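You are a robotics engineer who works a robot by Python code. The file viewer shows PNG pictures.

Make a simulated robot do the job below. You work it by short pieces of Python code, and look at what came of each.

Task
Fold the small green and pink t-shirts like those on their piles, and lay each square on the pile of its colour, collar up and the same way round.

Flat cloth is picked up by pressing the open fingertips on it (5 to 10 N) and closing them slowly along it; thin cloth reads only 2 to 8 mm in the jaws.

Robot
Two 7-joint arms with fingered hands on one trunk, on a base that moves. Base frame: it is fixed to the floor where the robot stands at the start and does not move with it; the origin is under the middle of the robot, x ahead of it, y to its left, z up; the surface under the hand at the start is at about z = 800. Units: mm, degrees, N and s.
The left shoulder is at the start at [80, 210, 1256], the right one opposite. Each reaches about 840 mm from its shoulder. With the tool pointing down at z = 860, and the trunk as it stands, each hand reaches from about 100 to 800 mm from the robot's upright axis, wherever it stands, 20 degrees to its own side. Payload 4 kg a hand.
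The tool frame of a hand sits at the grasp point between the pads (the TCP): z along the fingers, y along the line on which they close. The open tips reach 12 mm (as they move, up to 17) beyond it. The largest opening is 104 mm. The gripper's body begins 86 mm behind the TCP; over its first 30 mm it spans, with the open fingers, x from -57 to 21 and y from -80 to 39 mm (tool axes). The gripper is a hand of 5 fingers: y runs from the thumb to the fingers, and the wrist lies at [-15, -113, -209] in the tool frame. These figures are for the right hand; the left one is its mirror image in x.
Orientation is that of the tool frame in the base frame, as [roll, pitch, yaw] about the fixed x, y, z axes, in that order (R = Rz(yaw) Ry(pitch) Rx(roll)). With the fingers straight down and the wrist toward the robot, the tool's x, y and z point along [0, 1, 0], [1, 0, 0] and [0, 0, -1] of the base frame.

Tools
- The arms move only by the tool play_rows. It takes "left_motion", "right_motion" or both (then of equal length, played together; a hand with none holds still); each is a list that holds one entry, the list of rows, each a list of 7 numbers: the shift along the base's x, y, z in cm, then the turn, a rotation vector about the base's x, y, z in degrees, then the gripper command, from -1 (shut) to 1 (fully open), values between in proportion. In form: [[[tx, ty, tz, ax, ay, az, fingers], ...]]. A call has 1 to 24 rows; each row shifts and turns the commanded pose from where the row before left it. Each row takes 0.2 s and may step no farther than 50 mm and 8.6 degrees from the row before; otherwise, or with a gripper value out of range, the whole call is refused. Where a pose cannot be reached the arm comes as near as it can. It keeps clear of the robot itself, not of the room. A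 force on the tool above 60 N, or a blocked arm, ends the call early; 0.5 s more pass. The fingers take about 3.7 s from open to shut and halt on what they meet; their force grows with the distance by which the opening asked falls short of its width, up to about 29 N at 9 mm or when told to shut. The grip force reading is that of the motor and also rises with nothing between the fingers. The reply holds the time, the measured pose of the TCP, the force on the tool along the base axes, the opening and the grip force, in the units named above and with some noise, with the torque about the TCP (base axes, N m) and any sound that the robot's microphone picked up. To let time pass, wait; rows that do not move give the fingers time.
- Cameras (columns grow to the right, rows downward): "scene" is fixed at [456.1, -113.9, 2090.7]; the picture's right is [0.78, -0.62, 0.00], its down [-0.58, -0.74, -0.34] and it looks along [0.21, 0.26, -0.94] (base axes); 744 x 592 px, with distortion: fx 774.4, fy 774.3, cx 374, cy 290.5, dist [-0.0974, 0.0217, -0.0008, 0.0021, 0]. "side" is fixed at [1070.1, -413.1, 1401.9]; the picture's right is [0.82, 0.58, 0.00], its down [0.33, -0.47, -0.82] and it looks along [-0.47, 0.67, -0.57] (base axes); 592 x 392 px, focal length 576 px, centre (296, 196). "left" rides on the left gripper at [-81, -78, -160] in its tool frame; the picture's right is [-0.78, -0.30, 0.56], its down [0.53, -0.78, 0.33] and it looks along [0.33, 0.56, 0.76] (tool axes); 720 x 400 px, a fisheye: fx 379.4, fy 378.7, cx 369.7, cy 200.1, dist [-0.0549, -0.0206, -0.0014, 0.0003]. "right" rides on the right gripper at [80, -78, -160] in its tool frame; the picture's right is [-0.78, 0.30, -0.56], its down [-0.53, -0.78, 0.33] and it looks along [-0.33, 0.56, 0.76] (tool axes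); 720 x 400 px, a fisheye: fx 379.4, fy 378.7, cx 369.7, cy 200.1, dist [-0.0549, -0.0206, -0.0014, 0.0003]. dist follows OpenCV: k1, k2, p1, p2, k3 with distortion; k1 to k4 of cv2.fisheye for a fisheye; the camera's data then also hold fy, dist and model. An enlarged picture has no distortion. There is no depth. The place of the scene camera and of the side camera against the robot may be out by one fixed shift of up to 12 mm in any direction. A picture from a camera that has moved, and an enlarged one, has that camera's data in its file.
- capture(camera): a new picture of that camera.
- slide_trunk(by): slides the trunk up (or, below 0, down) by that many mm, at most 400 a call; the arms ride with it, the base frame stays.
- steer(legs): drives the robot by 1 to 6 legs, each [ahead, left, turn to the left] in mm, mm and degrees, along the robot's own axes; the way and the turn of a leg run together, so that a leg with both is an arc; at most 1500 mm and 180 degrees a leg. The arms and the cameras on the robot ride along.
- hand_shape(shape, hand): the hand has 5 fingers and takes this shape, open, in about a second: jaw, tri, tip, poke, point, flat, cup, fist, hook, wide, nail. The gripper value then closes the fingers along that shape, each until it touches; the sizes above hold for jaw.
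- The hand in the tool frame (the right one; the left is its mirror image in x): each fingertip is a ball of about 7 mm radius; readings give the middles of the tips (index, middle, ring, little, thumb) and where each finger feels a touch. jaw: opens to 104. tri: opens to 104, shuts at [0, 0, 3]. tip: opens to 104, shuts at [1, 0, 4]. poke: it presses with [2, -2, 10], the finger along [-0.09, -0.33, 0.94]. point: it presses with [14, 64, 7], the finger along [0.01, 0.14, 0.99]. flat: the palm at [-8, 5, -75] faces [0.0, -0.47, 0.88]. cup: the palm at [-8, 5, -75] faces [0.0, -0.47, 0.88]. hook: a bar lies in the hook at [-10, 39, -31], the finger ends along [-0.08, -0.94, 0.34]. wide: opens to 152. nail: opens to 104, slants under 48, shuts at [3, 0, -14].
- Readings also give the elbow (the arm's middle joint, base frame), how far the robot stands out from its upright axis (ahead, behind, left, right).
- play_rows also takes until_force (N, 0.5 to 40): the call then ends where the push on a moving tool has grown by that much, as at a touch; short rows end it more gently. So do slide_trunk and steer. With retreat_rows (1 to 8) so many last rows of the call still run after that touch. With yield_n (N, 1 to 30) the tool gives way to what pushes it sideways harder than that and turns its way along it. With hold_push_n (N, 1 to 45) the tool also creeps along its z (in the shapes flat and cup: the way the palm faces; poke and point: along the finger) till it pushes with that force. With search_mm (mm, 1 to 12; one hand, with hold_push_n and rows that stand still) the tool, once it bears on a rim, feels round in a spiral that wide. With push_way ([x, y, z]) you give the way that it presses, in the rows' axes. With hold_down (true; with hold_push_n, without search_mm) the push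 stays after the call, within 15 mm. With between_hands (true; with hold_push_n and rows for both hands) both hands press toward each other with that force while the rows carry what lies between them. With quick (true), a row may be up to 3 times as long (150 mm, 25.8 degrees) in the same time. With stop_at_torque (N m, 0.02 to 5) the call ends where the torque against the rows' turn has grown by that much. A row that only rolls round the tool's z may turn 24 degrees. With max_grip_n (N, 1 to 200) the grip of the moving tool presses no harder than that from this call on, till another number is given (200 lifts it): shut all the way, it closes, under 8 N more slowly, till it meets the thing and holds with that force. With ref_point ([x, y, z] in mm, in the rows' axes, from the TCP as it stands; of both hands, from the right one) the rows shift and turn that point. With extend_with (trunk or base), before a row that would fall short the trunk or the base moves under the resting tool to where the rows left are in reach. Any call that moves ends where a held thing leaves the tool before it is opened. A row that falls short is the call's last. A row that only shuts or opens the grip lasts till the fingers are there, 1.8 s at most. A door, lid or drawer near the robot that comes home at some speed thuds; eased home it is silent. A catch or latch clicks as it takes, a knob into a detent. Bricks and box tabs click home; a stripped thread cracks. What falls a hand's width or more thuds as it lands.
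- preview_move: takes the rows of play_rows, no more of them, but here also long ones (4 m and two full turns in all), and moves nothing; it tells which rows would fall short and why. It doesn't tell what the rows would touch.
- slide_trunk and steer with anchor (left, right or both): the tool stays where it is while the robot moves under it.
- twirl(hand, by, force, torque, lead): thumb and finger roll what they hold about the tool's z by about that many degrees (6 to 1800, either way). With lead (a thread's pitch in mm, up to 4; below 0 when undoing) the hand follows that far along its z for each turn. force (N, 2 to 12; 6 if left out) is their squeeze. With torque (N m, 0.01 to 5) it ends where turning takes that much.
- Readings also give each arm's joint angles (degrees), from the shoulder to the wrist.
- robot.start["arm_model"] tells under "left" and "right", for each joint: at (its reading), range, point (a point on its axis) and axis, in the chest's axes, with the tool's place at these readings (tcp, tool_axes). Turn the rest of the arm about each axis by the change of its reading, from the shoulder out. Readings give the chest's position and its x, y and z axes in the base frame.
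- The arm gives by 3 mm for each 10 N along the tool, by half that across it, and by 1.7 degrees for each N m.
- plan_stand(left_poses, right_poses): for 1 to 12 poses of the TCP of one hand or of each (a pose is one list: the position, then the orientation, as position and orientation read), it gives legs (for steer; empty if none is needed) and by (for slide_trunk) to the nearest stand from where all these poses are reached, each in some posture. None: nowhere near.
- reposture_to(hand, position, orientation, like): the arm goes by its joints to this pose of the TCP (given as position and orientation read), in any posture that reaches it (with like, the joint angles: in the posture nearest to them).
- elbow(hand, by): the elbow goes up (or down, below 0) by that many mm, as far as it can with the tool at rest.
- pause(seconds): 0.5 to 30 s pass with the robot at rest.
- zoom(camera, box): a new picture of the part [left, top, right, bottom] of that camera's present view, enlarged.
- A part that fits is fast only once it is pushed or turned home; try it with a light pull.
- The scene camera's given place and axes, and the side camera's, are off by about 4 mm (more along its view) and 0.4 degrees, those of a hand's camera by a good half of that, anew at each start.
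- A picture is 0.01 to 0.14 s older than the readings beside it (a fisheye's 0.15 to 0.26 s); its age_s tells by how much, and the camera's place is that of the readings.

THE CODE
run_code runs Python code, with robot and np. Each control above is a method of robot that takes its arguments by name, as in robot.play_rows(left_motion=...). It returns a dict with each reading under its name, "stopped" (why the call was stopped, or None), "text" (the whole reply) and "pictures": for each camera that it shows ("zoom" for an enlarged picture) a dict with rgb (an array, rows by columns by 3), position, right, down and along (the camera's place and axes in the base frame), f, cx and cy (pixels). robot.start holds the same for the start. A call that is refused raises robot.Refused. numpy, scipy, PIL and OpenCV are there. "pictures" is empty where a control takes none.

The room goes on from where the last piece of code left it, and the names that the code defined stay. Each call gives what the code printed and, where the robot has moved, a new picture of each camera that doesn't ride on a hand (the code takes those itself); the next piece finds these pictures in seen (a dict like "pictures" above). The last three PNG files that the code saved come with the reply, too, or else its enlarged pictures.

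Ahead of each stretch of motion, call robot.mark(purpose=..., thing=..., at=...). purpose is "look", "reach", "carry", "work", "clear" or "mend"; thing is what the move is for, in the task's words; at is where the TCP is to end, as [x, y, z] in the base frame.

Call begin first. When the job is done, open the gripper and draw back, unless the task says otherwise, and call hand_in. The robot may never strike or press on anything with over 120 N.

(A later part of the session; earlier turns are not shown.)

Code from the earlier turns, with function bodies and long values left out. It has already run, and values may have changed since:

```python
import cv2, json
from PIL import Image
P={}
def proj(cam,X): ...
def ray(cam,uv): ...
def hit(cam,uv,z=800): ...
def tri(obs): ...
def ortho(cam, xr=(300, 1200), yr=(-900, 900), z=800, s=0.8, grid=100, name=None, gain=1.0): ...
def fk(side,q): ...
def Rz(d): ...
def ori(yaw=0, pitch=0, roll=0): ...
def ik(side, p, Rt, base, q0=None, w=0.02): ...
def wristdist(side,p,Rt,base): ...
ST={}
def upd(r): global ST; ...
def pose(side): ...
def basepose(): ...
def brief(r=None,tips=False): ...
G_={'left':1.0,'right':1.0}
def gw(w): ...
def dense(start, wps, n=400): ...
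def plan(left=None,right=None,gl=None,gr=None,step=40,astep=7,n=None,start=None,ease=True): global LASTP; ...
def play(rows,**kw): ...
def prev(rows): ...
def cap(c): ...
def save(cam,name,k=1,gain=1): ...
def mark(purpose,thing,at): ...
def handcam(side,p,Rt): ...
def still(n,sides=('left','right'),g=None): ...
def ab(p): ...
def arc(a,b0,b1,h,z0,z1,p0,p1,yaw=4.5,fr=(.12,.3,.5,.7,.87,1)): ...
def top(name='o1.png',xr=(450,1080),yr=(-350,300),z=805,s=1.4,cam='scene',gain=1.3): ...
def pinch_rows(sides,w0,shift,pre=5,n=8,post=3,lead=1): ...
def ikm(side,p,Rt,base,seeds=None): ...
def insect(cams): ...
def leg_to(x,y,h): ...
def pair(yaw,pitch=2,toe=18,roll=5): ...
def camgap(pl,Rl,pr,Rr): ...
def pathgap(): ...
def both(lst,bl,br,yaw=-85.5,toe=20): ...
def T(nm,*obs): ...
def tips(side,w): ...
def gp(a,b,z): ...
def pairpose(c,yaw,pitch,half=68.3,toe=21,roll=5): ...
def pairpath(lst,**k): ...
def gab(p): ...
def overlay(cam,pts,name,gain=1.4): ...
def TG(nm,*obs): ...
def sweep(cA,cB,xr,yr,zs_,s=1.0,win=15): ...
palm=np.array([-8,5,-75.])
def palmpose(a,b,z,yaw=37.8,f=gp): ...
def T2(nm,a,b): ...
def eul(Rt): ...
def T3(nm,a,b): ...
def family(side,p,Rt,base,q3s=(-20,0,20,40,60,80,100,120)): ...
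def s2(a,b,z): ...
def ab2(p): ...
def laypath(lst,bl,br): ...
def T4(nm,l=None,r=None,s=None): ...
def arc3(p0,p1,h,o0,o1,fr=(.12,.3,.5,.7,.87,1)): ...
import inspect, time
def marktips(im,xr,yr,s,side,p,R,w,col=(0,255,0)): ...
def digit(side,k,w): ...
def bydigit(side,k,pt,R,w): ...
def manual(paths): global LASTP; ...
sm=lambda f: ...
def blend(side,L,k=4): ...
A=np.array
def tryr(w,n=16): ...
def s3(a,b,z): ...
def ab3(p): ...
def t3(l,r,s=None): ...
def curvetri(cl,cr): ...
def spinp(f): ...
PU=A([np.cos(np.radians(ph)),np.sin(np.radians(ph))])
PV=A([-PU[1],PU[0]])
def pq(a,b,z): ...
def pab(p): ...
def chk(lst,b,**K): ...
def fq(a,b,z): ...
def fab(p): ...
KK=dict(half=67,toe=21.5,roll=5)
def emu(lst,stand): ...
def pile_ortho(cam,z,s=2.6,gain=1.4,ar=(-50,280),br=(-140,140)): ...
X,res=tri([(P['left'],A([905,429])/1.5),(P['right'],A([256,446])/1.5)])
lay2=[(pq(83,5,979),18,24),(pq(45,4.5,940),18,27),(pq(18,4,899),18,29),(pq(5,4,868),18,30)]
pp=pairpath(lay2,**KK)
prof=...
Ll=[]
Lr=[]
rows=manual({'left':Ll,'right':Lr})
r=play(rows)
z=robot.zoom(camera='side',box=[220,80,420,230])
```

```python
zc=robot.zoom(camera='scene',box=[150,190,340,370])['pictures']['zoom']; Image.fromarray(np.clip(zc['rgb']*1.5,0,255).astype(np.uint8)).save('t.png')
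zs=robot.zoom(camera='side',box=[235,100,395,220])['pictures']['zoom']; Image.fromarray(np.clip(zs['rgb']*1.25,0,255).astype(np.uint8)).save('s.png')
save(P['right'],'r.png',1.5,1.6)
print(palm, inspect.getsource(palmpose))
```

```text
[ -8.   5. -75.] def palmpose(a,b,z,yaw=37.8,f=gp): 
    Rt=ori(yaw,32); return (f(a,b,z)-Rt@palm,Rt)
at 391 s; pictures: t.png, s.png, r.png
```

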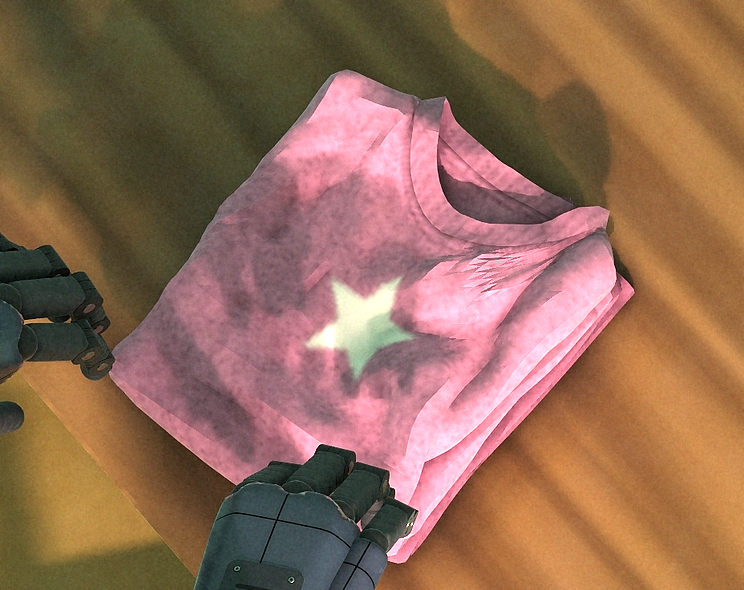

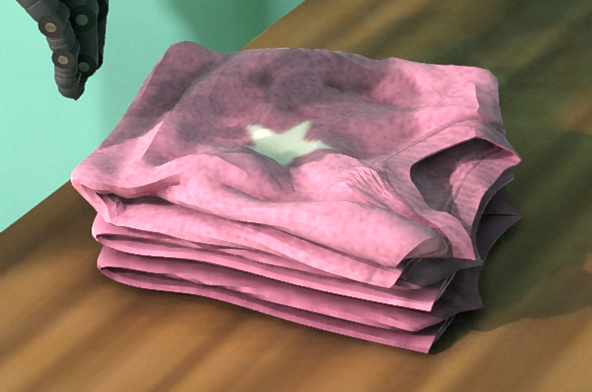

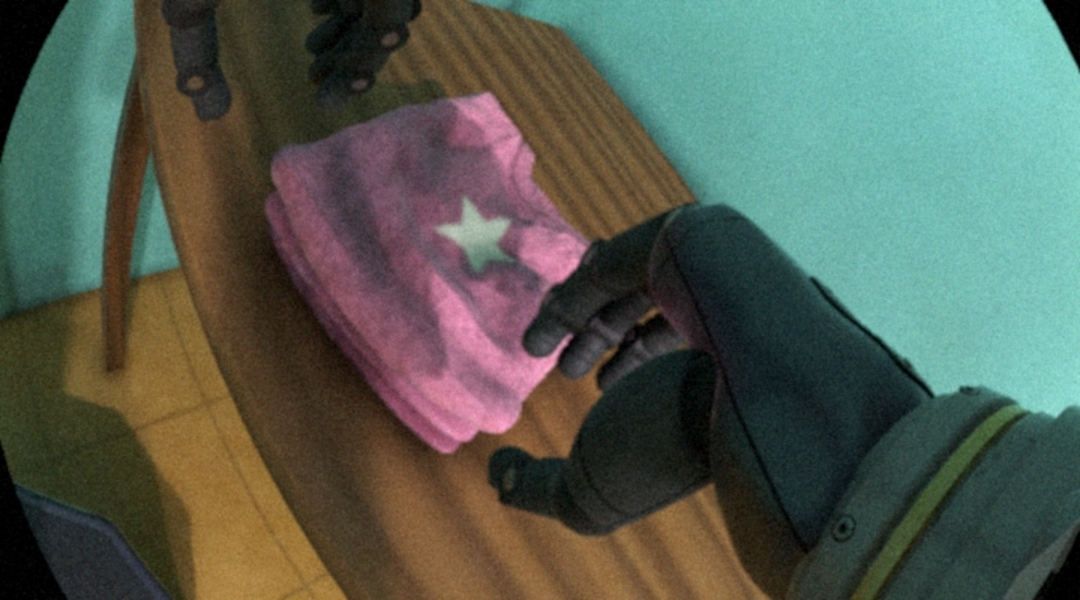

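```python
for nm,us,uc in(('star',(288,143),(360,328)),('collar tip L',(520,160),(445,97)),('collar tip R',(478,261),(609,210)),('shoulder L',(496,72),(342,70)),('fold L',(182,42),(112,372)),('shoulder R',(432,238),(614,268)),('pile corner R bottom',(430,352),(634,290)),('neck low',(412,178),(475,222))):
    X,res=tri([(zs,us),(zc,uc)]); print(nm,X.round(),pab(X).round(),np.round(res,1))
for nm,l,r_ in(('star',(640,215),(474,237)),('fold L',(603,421),(273,158)),('fold R',(832,138),(510,428)),('pile L',(640,435),(266,205)),('pile R',(850,213),(448,452))):
    X,res=tri([(P['left'],A(l)/1.5),(P['right'],A(r_)/1.5)]); print(nm,X.round(),pab(X).round(),np.round(res,1))
```

```text
star [554. 371. 867.] [86. -1.] [2.8 2.8]
collar tip L [664. 453. 855.] [216.  43.] [0.9 0.9]
collar tip R [695. 346. 854.] [212. -68.] [0. 0.]
shoulder L [626. 486. 886.] [190.  87.] [0.2 0.2]
fold L [439. 426. 875.] [-6. 87.] [1.8 1.8]
shoulder R [677. 314. 876.] [186. -92.] [5.7 5.7]
pile corner R bottom [686. 317. 808.] [195. -93.] [0.2 0.2]
neck low [633. 380. 867.] [164. -17.] [0.3 0.3]
star [544. 366. 868.] [75. -2.] [4.1 4.1]
fold L [441. 430. 863.] [-3. 90.] [4. 4.]
fold R [492. 261. 873.] [ -7. -86.] [2.1 2.1]
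pile L [452. 431. 823.] [ 7. 88.] [4.2 4.2]
pile R [498. 268. 815.] [  1. -82.] [2.2 2.2]
at 391 s; pictures: none, as the robot has not moved
```

```python
def palmp(a,b,z,yaw,pt=29):
    Rt=ori(yaw,pt); return (pq(a,b,z)-Rt@palm,Rt)
PA=(112,-28); YW=70
wr=[palmp(40,-60,965,55,25),palmp(PA[0]-8,PA[1]-5,935,YW),palmp(*PA,900,YW)]
wl=[(pq(-45,130,945),ori(2,12,-3)),(pq(-40,180,965),ori(8,6,0)),(pq(-40,200,970),ori(10,5,0))]
rows=plan(left=wl+[wl[-1]],right=wr+[palmp(*PA,852,YW)],step=40); prev(rows); print(pathgap())
q=ST['right_joint angles']
for p,R in wr+[palmp(*PA,852,YW)]:
    q,e,el=ik('right',p,R,basepose(),q); print(p.round(),round(e),q.round(),el.round(),(p+R@A([-15,-113,-209])).round(),(p+R@A([80,-78,-160])).round())
```

```text
9 rows: every row is in reach
left fingertips at the last pose, as now bent (base frame): [[398.0, 522.0, 968.0], [395.0, 539.0, 968.0], [393.0, 555.0, 972.0], [391.0, 570.0, 984.0], [347.0, 519.0, 964.0]]
right fingertips at the last pose, as now bent (base frame): [[593.0, 410.0, 792.0], [609.0, 405.0, 792.0], [625.0, 397.0, 796.0], [637.0, 388.0, 807.0], [584.0, 366.0, 768.0]]
94.6400889568626
[538. 327. 895.] 0 [-95. -31.  57. 110.  16. -31.  11.] [ 301. -103. 1006.] [ 440.  162. 1037.] [ 393.  260. 1007.]
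[585. 379. 867.] 19 [-105.   -8.   90.   91.   61.  -41.  -61.] [259.   8. 962.] [530. 185. 995.] [459. 269. 969.]
[591. 386. 832.] 25 [-105.   -6.   90.   85.   65.  -37.  -69.] [254.  17. 960.] [536. 193. 960.] [466. 276. 934.]
[591. 386. 784.] 29 [-105.   -5.   90.   77.   74.  -33.  -82.] [251.  22. 960.] [536. 193. 912.] [466. 276. 886.]
at 391 s; pictures: scene, side
```

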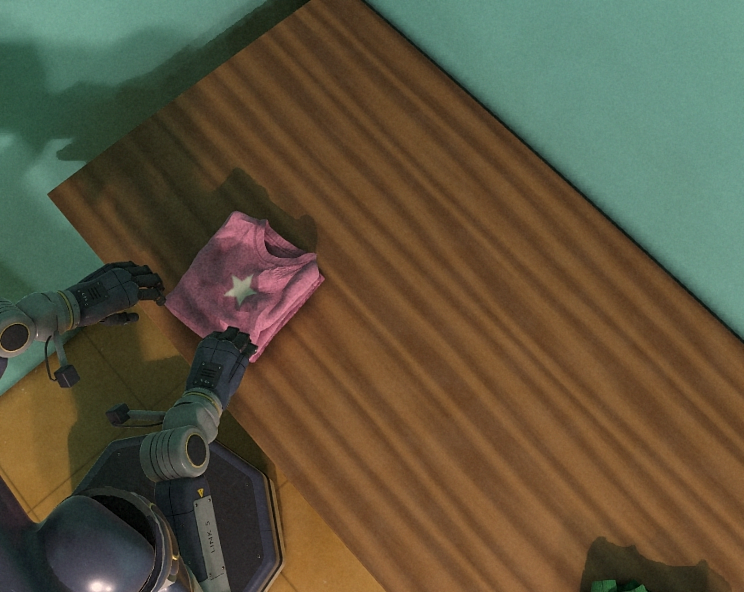

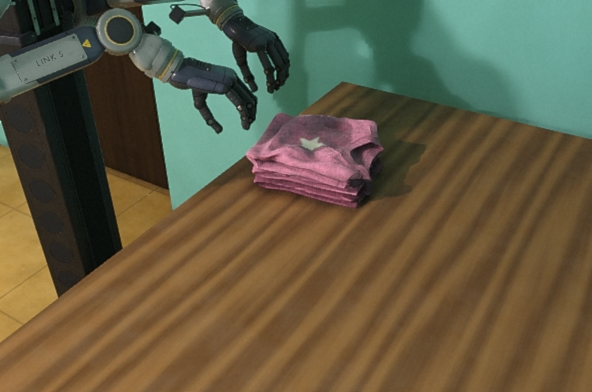

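```python
PA=(108,-24); YW=60
mark('work','pat the pink t-shirt flat',palmp(*PA,860,YW)[0])
r=upd(robot.hand_shape(shape='flat',hand='right')); G_['right']=1.0
wr=[palmp(30,-55,975,50,24),palmp(PA[0]-12,PA[1]-6,945,YW),palmp(*PA,905,YW)]
rows=plan(left=wl,right=wr,step=32,gl=gw(60)); prev(rows); print(pathgap())
r=play(rows); brief(r,True)
p,R=pose('right'); T=p+A(ST['right_fingertips'])@R.T; print([(*pab(t).round(),round(t[2])) for t in T], (p+R@palm).round())
z=robot.zoom(camera='side',box=[180,60,420,230]); Image.fromarray(z['pictures']['zoom']['rgb']).save('s.png')
```

```text
9 rows: every row is in reach
left fingertips at the last pose, as now bent (base frame): [[398.0, 522.0, 968.0], [395.0, 539.0, 968.0], [393.0, 555.0, 972.0], [391.0, 570.0, 984.0], [347.0, 519.0, 964.0]]
right fingertips at the last pose, as now bent (base frame): [[616.0, 454.0, 899.0], [642.0, 454.0, 902.0], [655.0, 435.0, 902.0], [661.0, 402.0, 900.0], [564.0, 432.0, 904.0]]
94.73194086013301
left [372.9, 523.5, 969.2] [175.2, 0.3, 99.7] F [-2.0, -1.5, 1.3] w 60.8 g 0.0 el [56.0, 382.0, 973.0]
    [[-5.3, 36.6, 3.1], [10.7, 37.9, 3.4], [27.8, 36.8, 0.0], [41.5, 38.8, -12.4], [0.1, -38.3, 2.6]] [32.6, -14.5, -19.5, 140.7, 11.2, -88.1, -20.2]
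right [591.3, 387.8, 837.0] [151.1, 0.1, 149.8] F [0.7, -2.0, 1.1] w 96.0 g 0.1 el [228.0, 83.0, 960.0]
    [[11.6, 96.0, -23.8], [-10.6, 106.2, -19.3], [-31.6, 98.1, -24.1], [-53.9, 75.4, -36.8], [39.6, 57.1, -47.8]] [-78.7, 7.7, 72.7, 85.0, 47.4, -40.1, -63.4]
t 394.6 base (109.9, 228.0, 18.3, 1258.2)
[(np.float64(173.0), np.float64(61.0), 904), (np.float64(196.0), np.float64(52.0), 905), (np.float64(203.0), np.float64(30.0), 906), (np.float64(198.0), np.float64(-4.0), 906), (np.float64(120.0), np.float64(51.0), 906)] [582. 356. 905.]
at 395 s; pictures: scene, side, s.png
```

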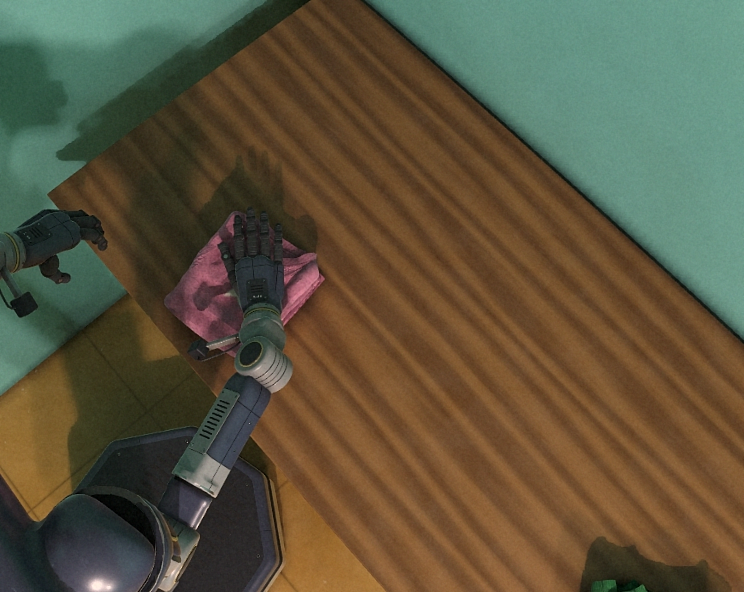

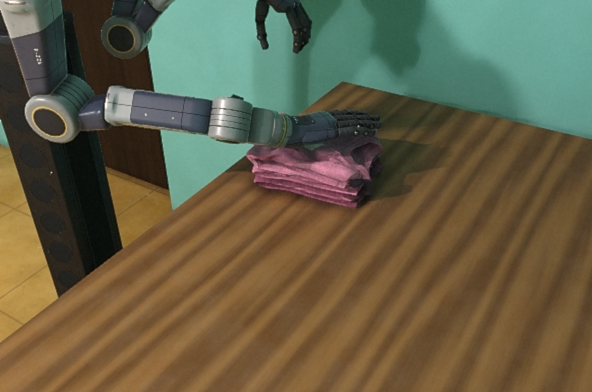

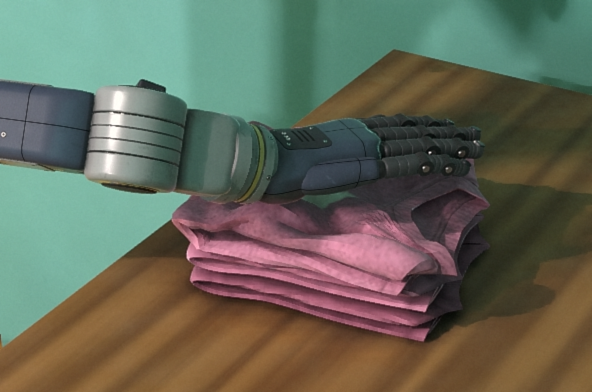

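```python
mark('work','pat the pink t-shirt flat',palmp(*PA,855,YW)[0])
r=play({'right_motion':[[[0,0,-.5,0,0,0,1.0]]*11]},until_force=10); brief(r)
p,R=pose('right'); pz=(p+R@palm)[2]; print('palm z',pz)
z=robot.zoom(camera='side',box=[200,80,420,230]); Image.fromarray(z['pictures']['zoom']['rgb']).save('p.png')
wr=[palmp(*PA,905,YW),palmp(PA[0]-25,PA[1]-40,965,52,24),palmp(20,-190,1010,35,15)]
rows=plan(right=wr,step=30); prev(rows)
mark('clear','draw back from the pink pile',wr[-1][0])
r=play(rows); brief(r)
zc=robot.zoom(camera='scene',box=[150,190,340,370])['pictures']['zoom']; Image.fromarray(np.clip(zc['rgb']*1.5,0,255).astype(np.uint8)).save('t.png')
zs=robot.zoom(camera='side',box=[235,100,395,220])['pictures']['zoom']; Image.fromarray(np.clip(zs['rgb']*1.25,0,255).astype(np.uint8)).save('s.png')
```

```text
STOPPED stopped in row 11 (right hand): the force on the tool changed by as much as was asked; the commanded pose now lies on the row's line, as far along as the tool got
STOPPED stopped in row 11 (right hand): the force on the tool changed by as much as was asked; the commanded pose now lies on the row's line, as far along as the tool got
left [372.6, 523.4, 969.2] [175.2, 0.3, 99.7] F [-2.6, -1.5, 1.4] w 60.8 g 0.2 el [56.0, 383.0, 972.0]
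right [591.0, 387.2, 792.6] [151.0, -0.3, 149.8] F [0.9, -0.4, 4.4] w 0.0 g 0.0 el [230.0, 86.0, 960.0]
t 397.5 base (109.9, 228.0, 18.3, 1258.2)
palm z 860.5777060174928
11 rows: every row is in reach
right fingertips at the last pose, as now bent (base frame): [[621.0, 246.0, 982.0], [643.0, 233.0, 980.0], [648.0, 211.0, 983.0], [639.0, 178.0, 990.0], [568.0, 244.0, 994.0]]
left [372.9, 522.8, 969.3] [175.2, 0.3, 99.7] F [-2.5, -1.6, 1.3] w 60.8 g 0.1 el [55.0, 382.0, 973.0]
right [557.4, 185.5, 934.6] [165.3, 0.3, 125.1] F [0.2, 0.1, -0.3] w 96.0 g 0.0 el [216.0, -100.0, 1001.0]
t 400.7 base (109.9, 228.0, 18.3, 1258.7)
at 401 s; pictures: scene, side, p.png, t.png, s.png
```

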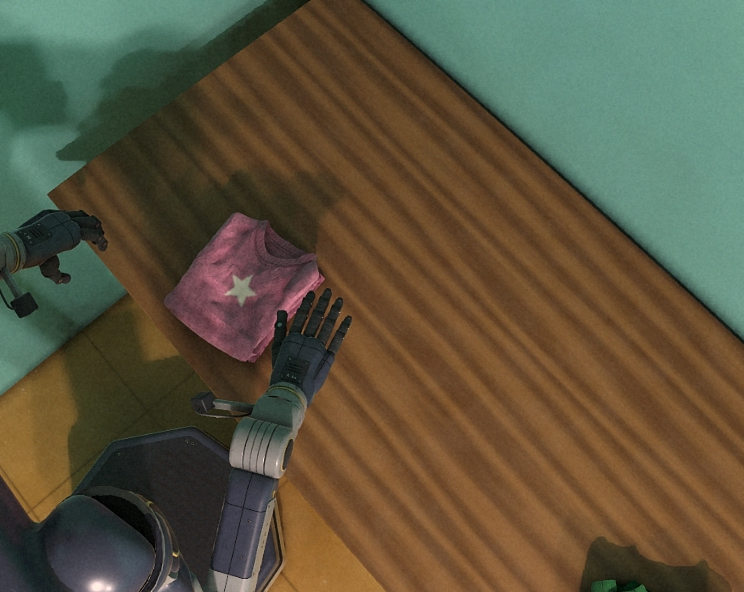

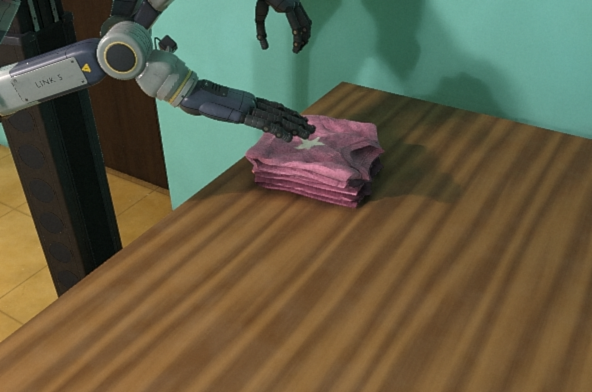

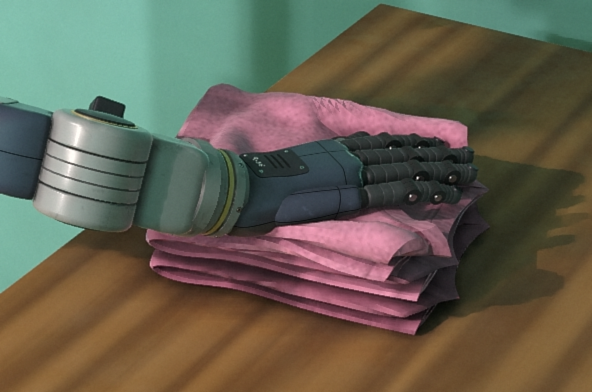

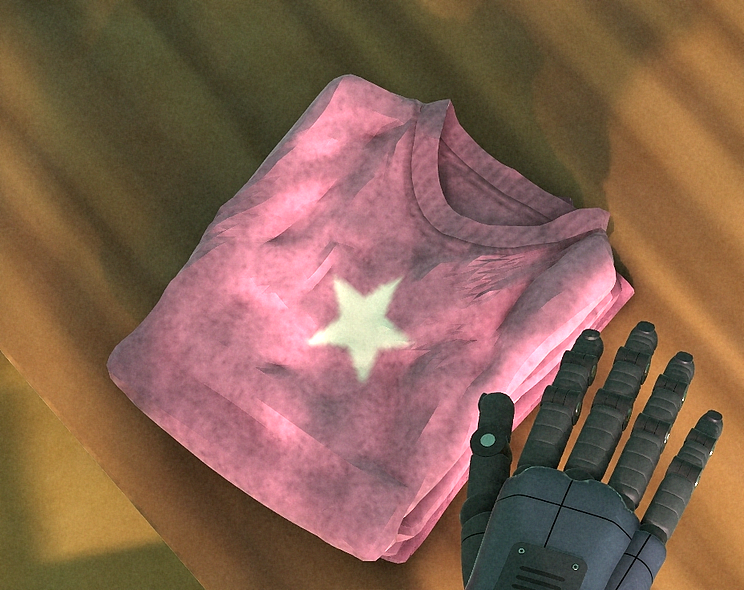

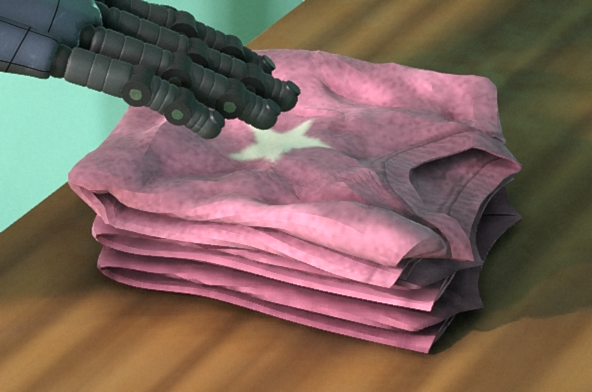

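```python
for c in ('left','right','scene','side'): cap(c)
for c in ('left','right'):
    uv=proj(P[c],A([[685,-503,850.]]))[0]; print(c,uv)
save(P['right'],'r.png',1.5,1.5); save(P['left'],'l.png',1.5,1.3)
im=pile_ortho(P['scene'],864,gain=1.5)
s=2.6
cv2.polylines(im,[A([[(140-b)*s,(280-a)*s] for a,b in((-5,-78),(190,-82),(212,-42),(212,58),(190,98),(-5,92))]).round().astype(np.int32)],True,(0,255,0),1)
Image.fromarray(im).save('t.png')
```

```text
left [-10000. -10000.]
right [589.2 543.3]
at 401 s; pictures: r.png, l.png, t.png
```

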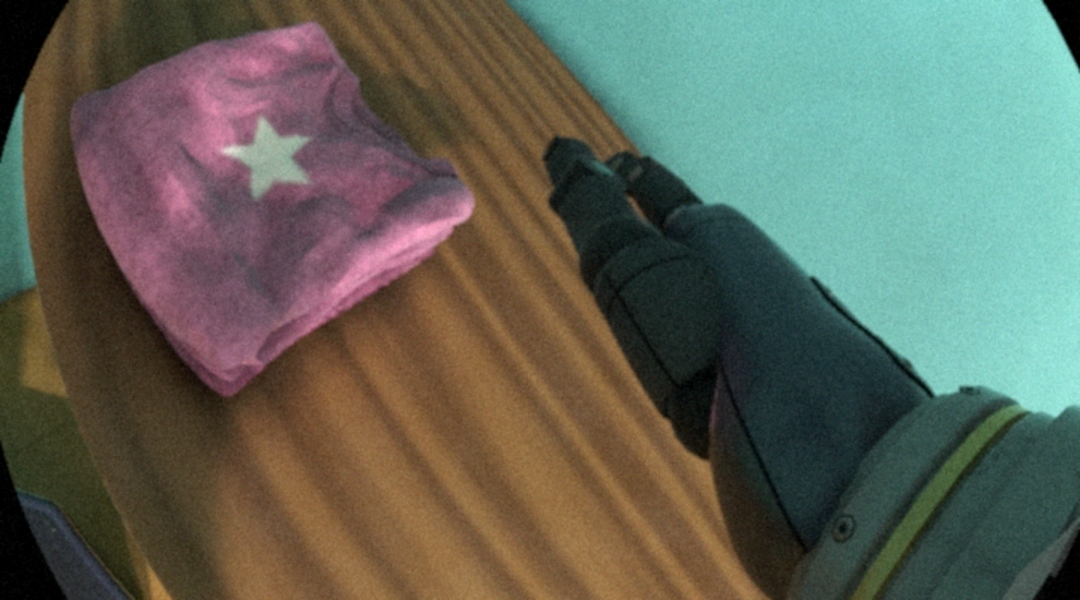

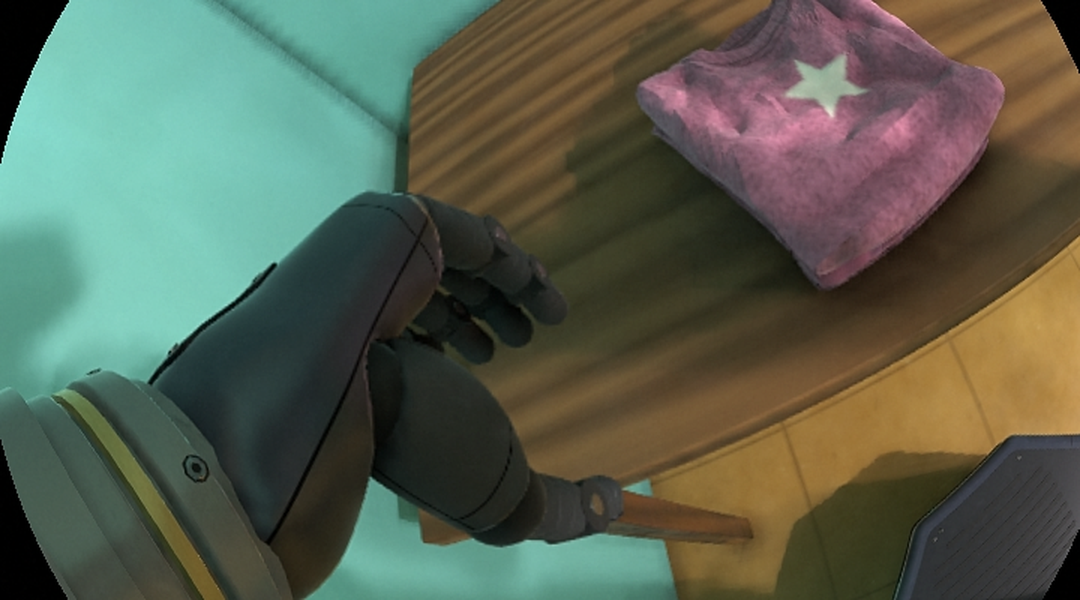

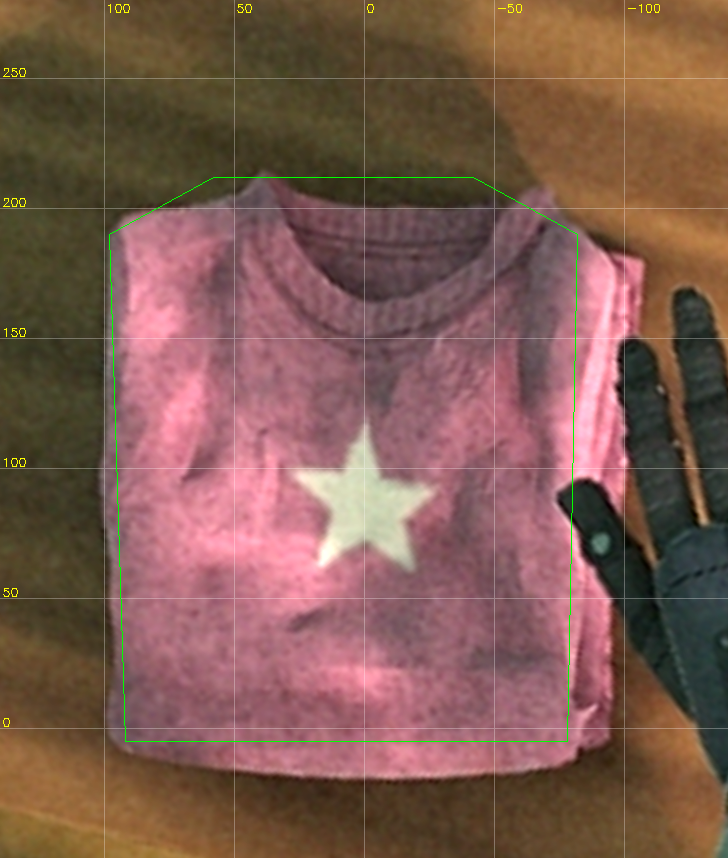

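```python
pl,Rl=pose('left'); pr,Rr=pose('right')
wl=[(pl+A([*(-10*PU+40*PV),45]),Rl)]; wr=[(pr+A([*(-60*PU-40*PV),60]),Rr)]
rows=plan(left=wl,right=wr,gl=1.0,gr=1.0,n=8); prev(rows)
mark('clear','hands clear of the piles',wr[0][0])
r=play(rows); brief(r)
zc=robot.zoom(camera='scene',box=[140,180,350,380])['pictures']['zoom']; Image.fromarray(np.clip(zc['rgb']*1.5,0,255).astype(np.uint8)).save('t.png')
zs=robot.zoom(camera='side',box=[235,100,395,220])['pictures']['zoom']; Image.fromarray(np.clip(zs['rgb']*1.25,0,255).astype(np.uint8)).save('s.png')
```

```text
8 rows: every row is in reach
left fingertips at the last pose, as now bent (base frame): [[388.0, 558.0, 1014.0], [385.0, 575.0, 1014.0], [382.0, 592.0, 1018.0], [380.0, 606.0, 1030.0], [313.0, 552.0, 1008.0]]
right fingertips at the last pose, as now bent (base frame): [[576.0, 189.0, 1042.0], [598.0, 176.0, 1040.0], [603.0, 154.0, 1043.0], [595.0, 121.0, 1050.0], [523.0, 187.0, 1054.0]]
left [350.7, 557.8, 1014.3] [175.1, 0.3, 99.7] F [-0.6, 1.2, 0.3] w 96.5 g 0.1 el [107.0, 437.0, 958.0]
right [511.7, 128.9, 994.3] [165.2, 0.3, 125.1] F [0.9, 0.7, -2.0] w 96.0 g 0.0 el [171.0, -154.0, 1053.0]
t 402.7 base (109.9, 228.0, 18.3, 1258.4)
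at 404 s; pictures: scene, side, t.png, s.png
```

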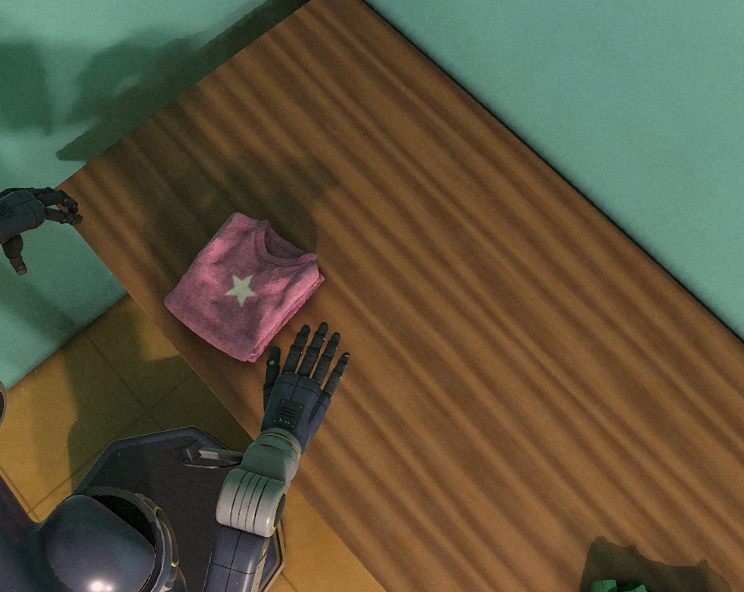

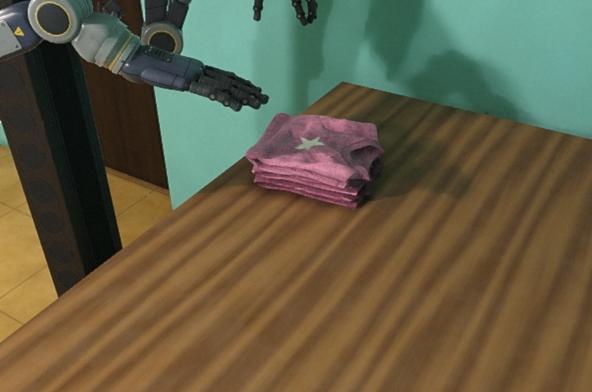

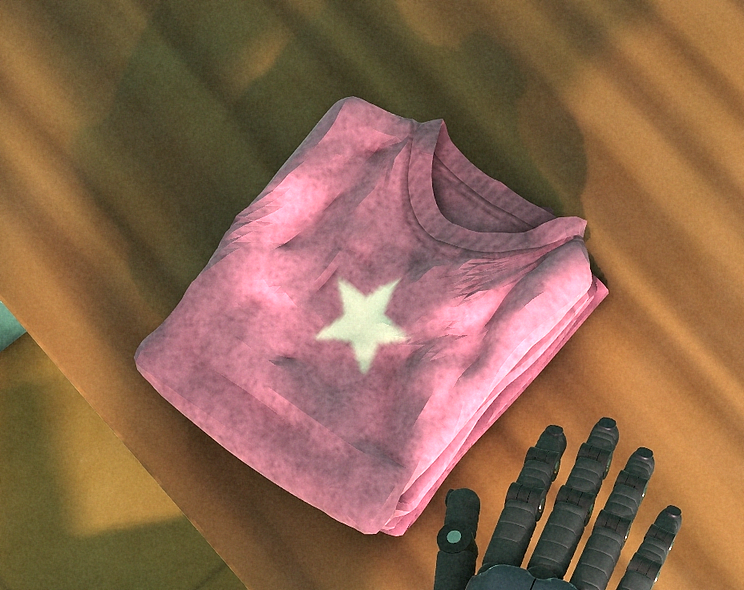

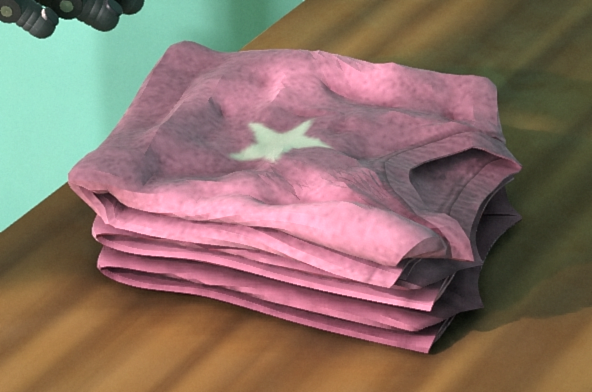

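Request:
hand_in()

```text
Handed in.
```

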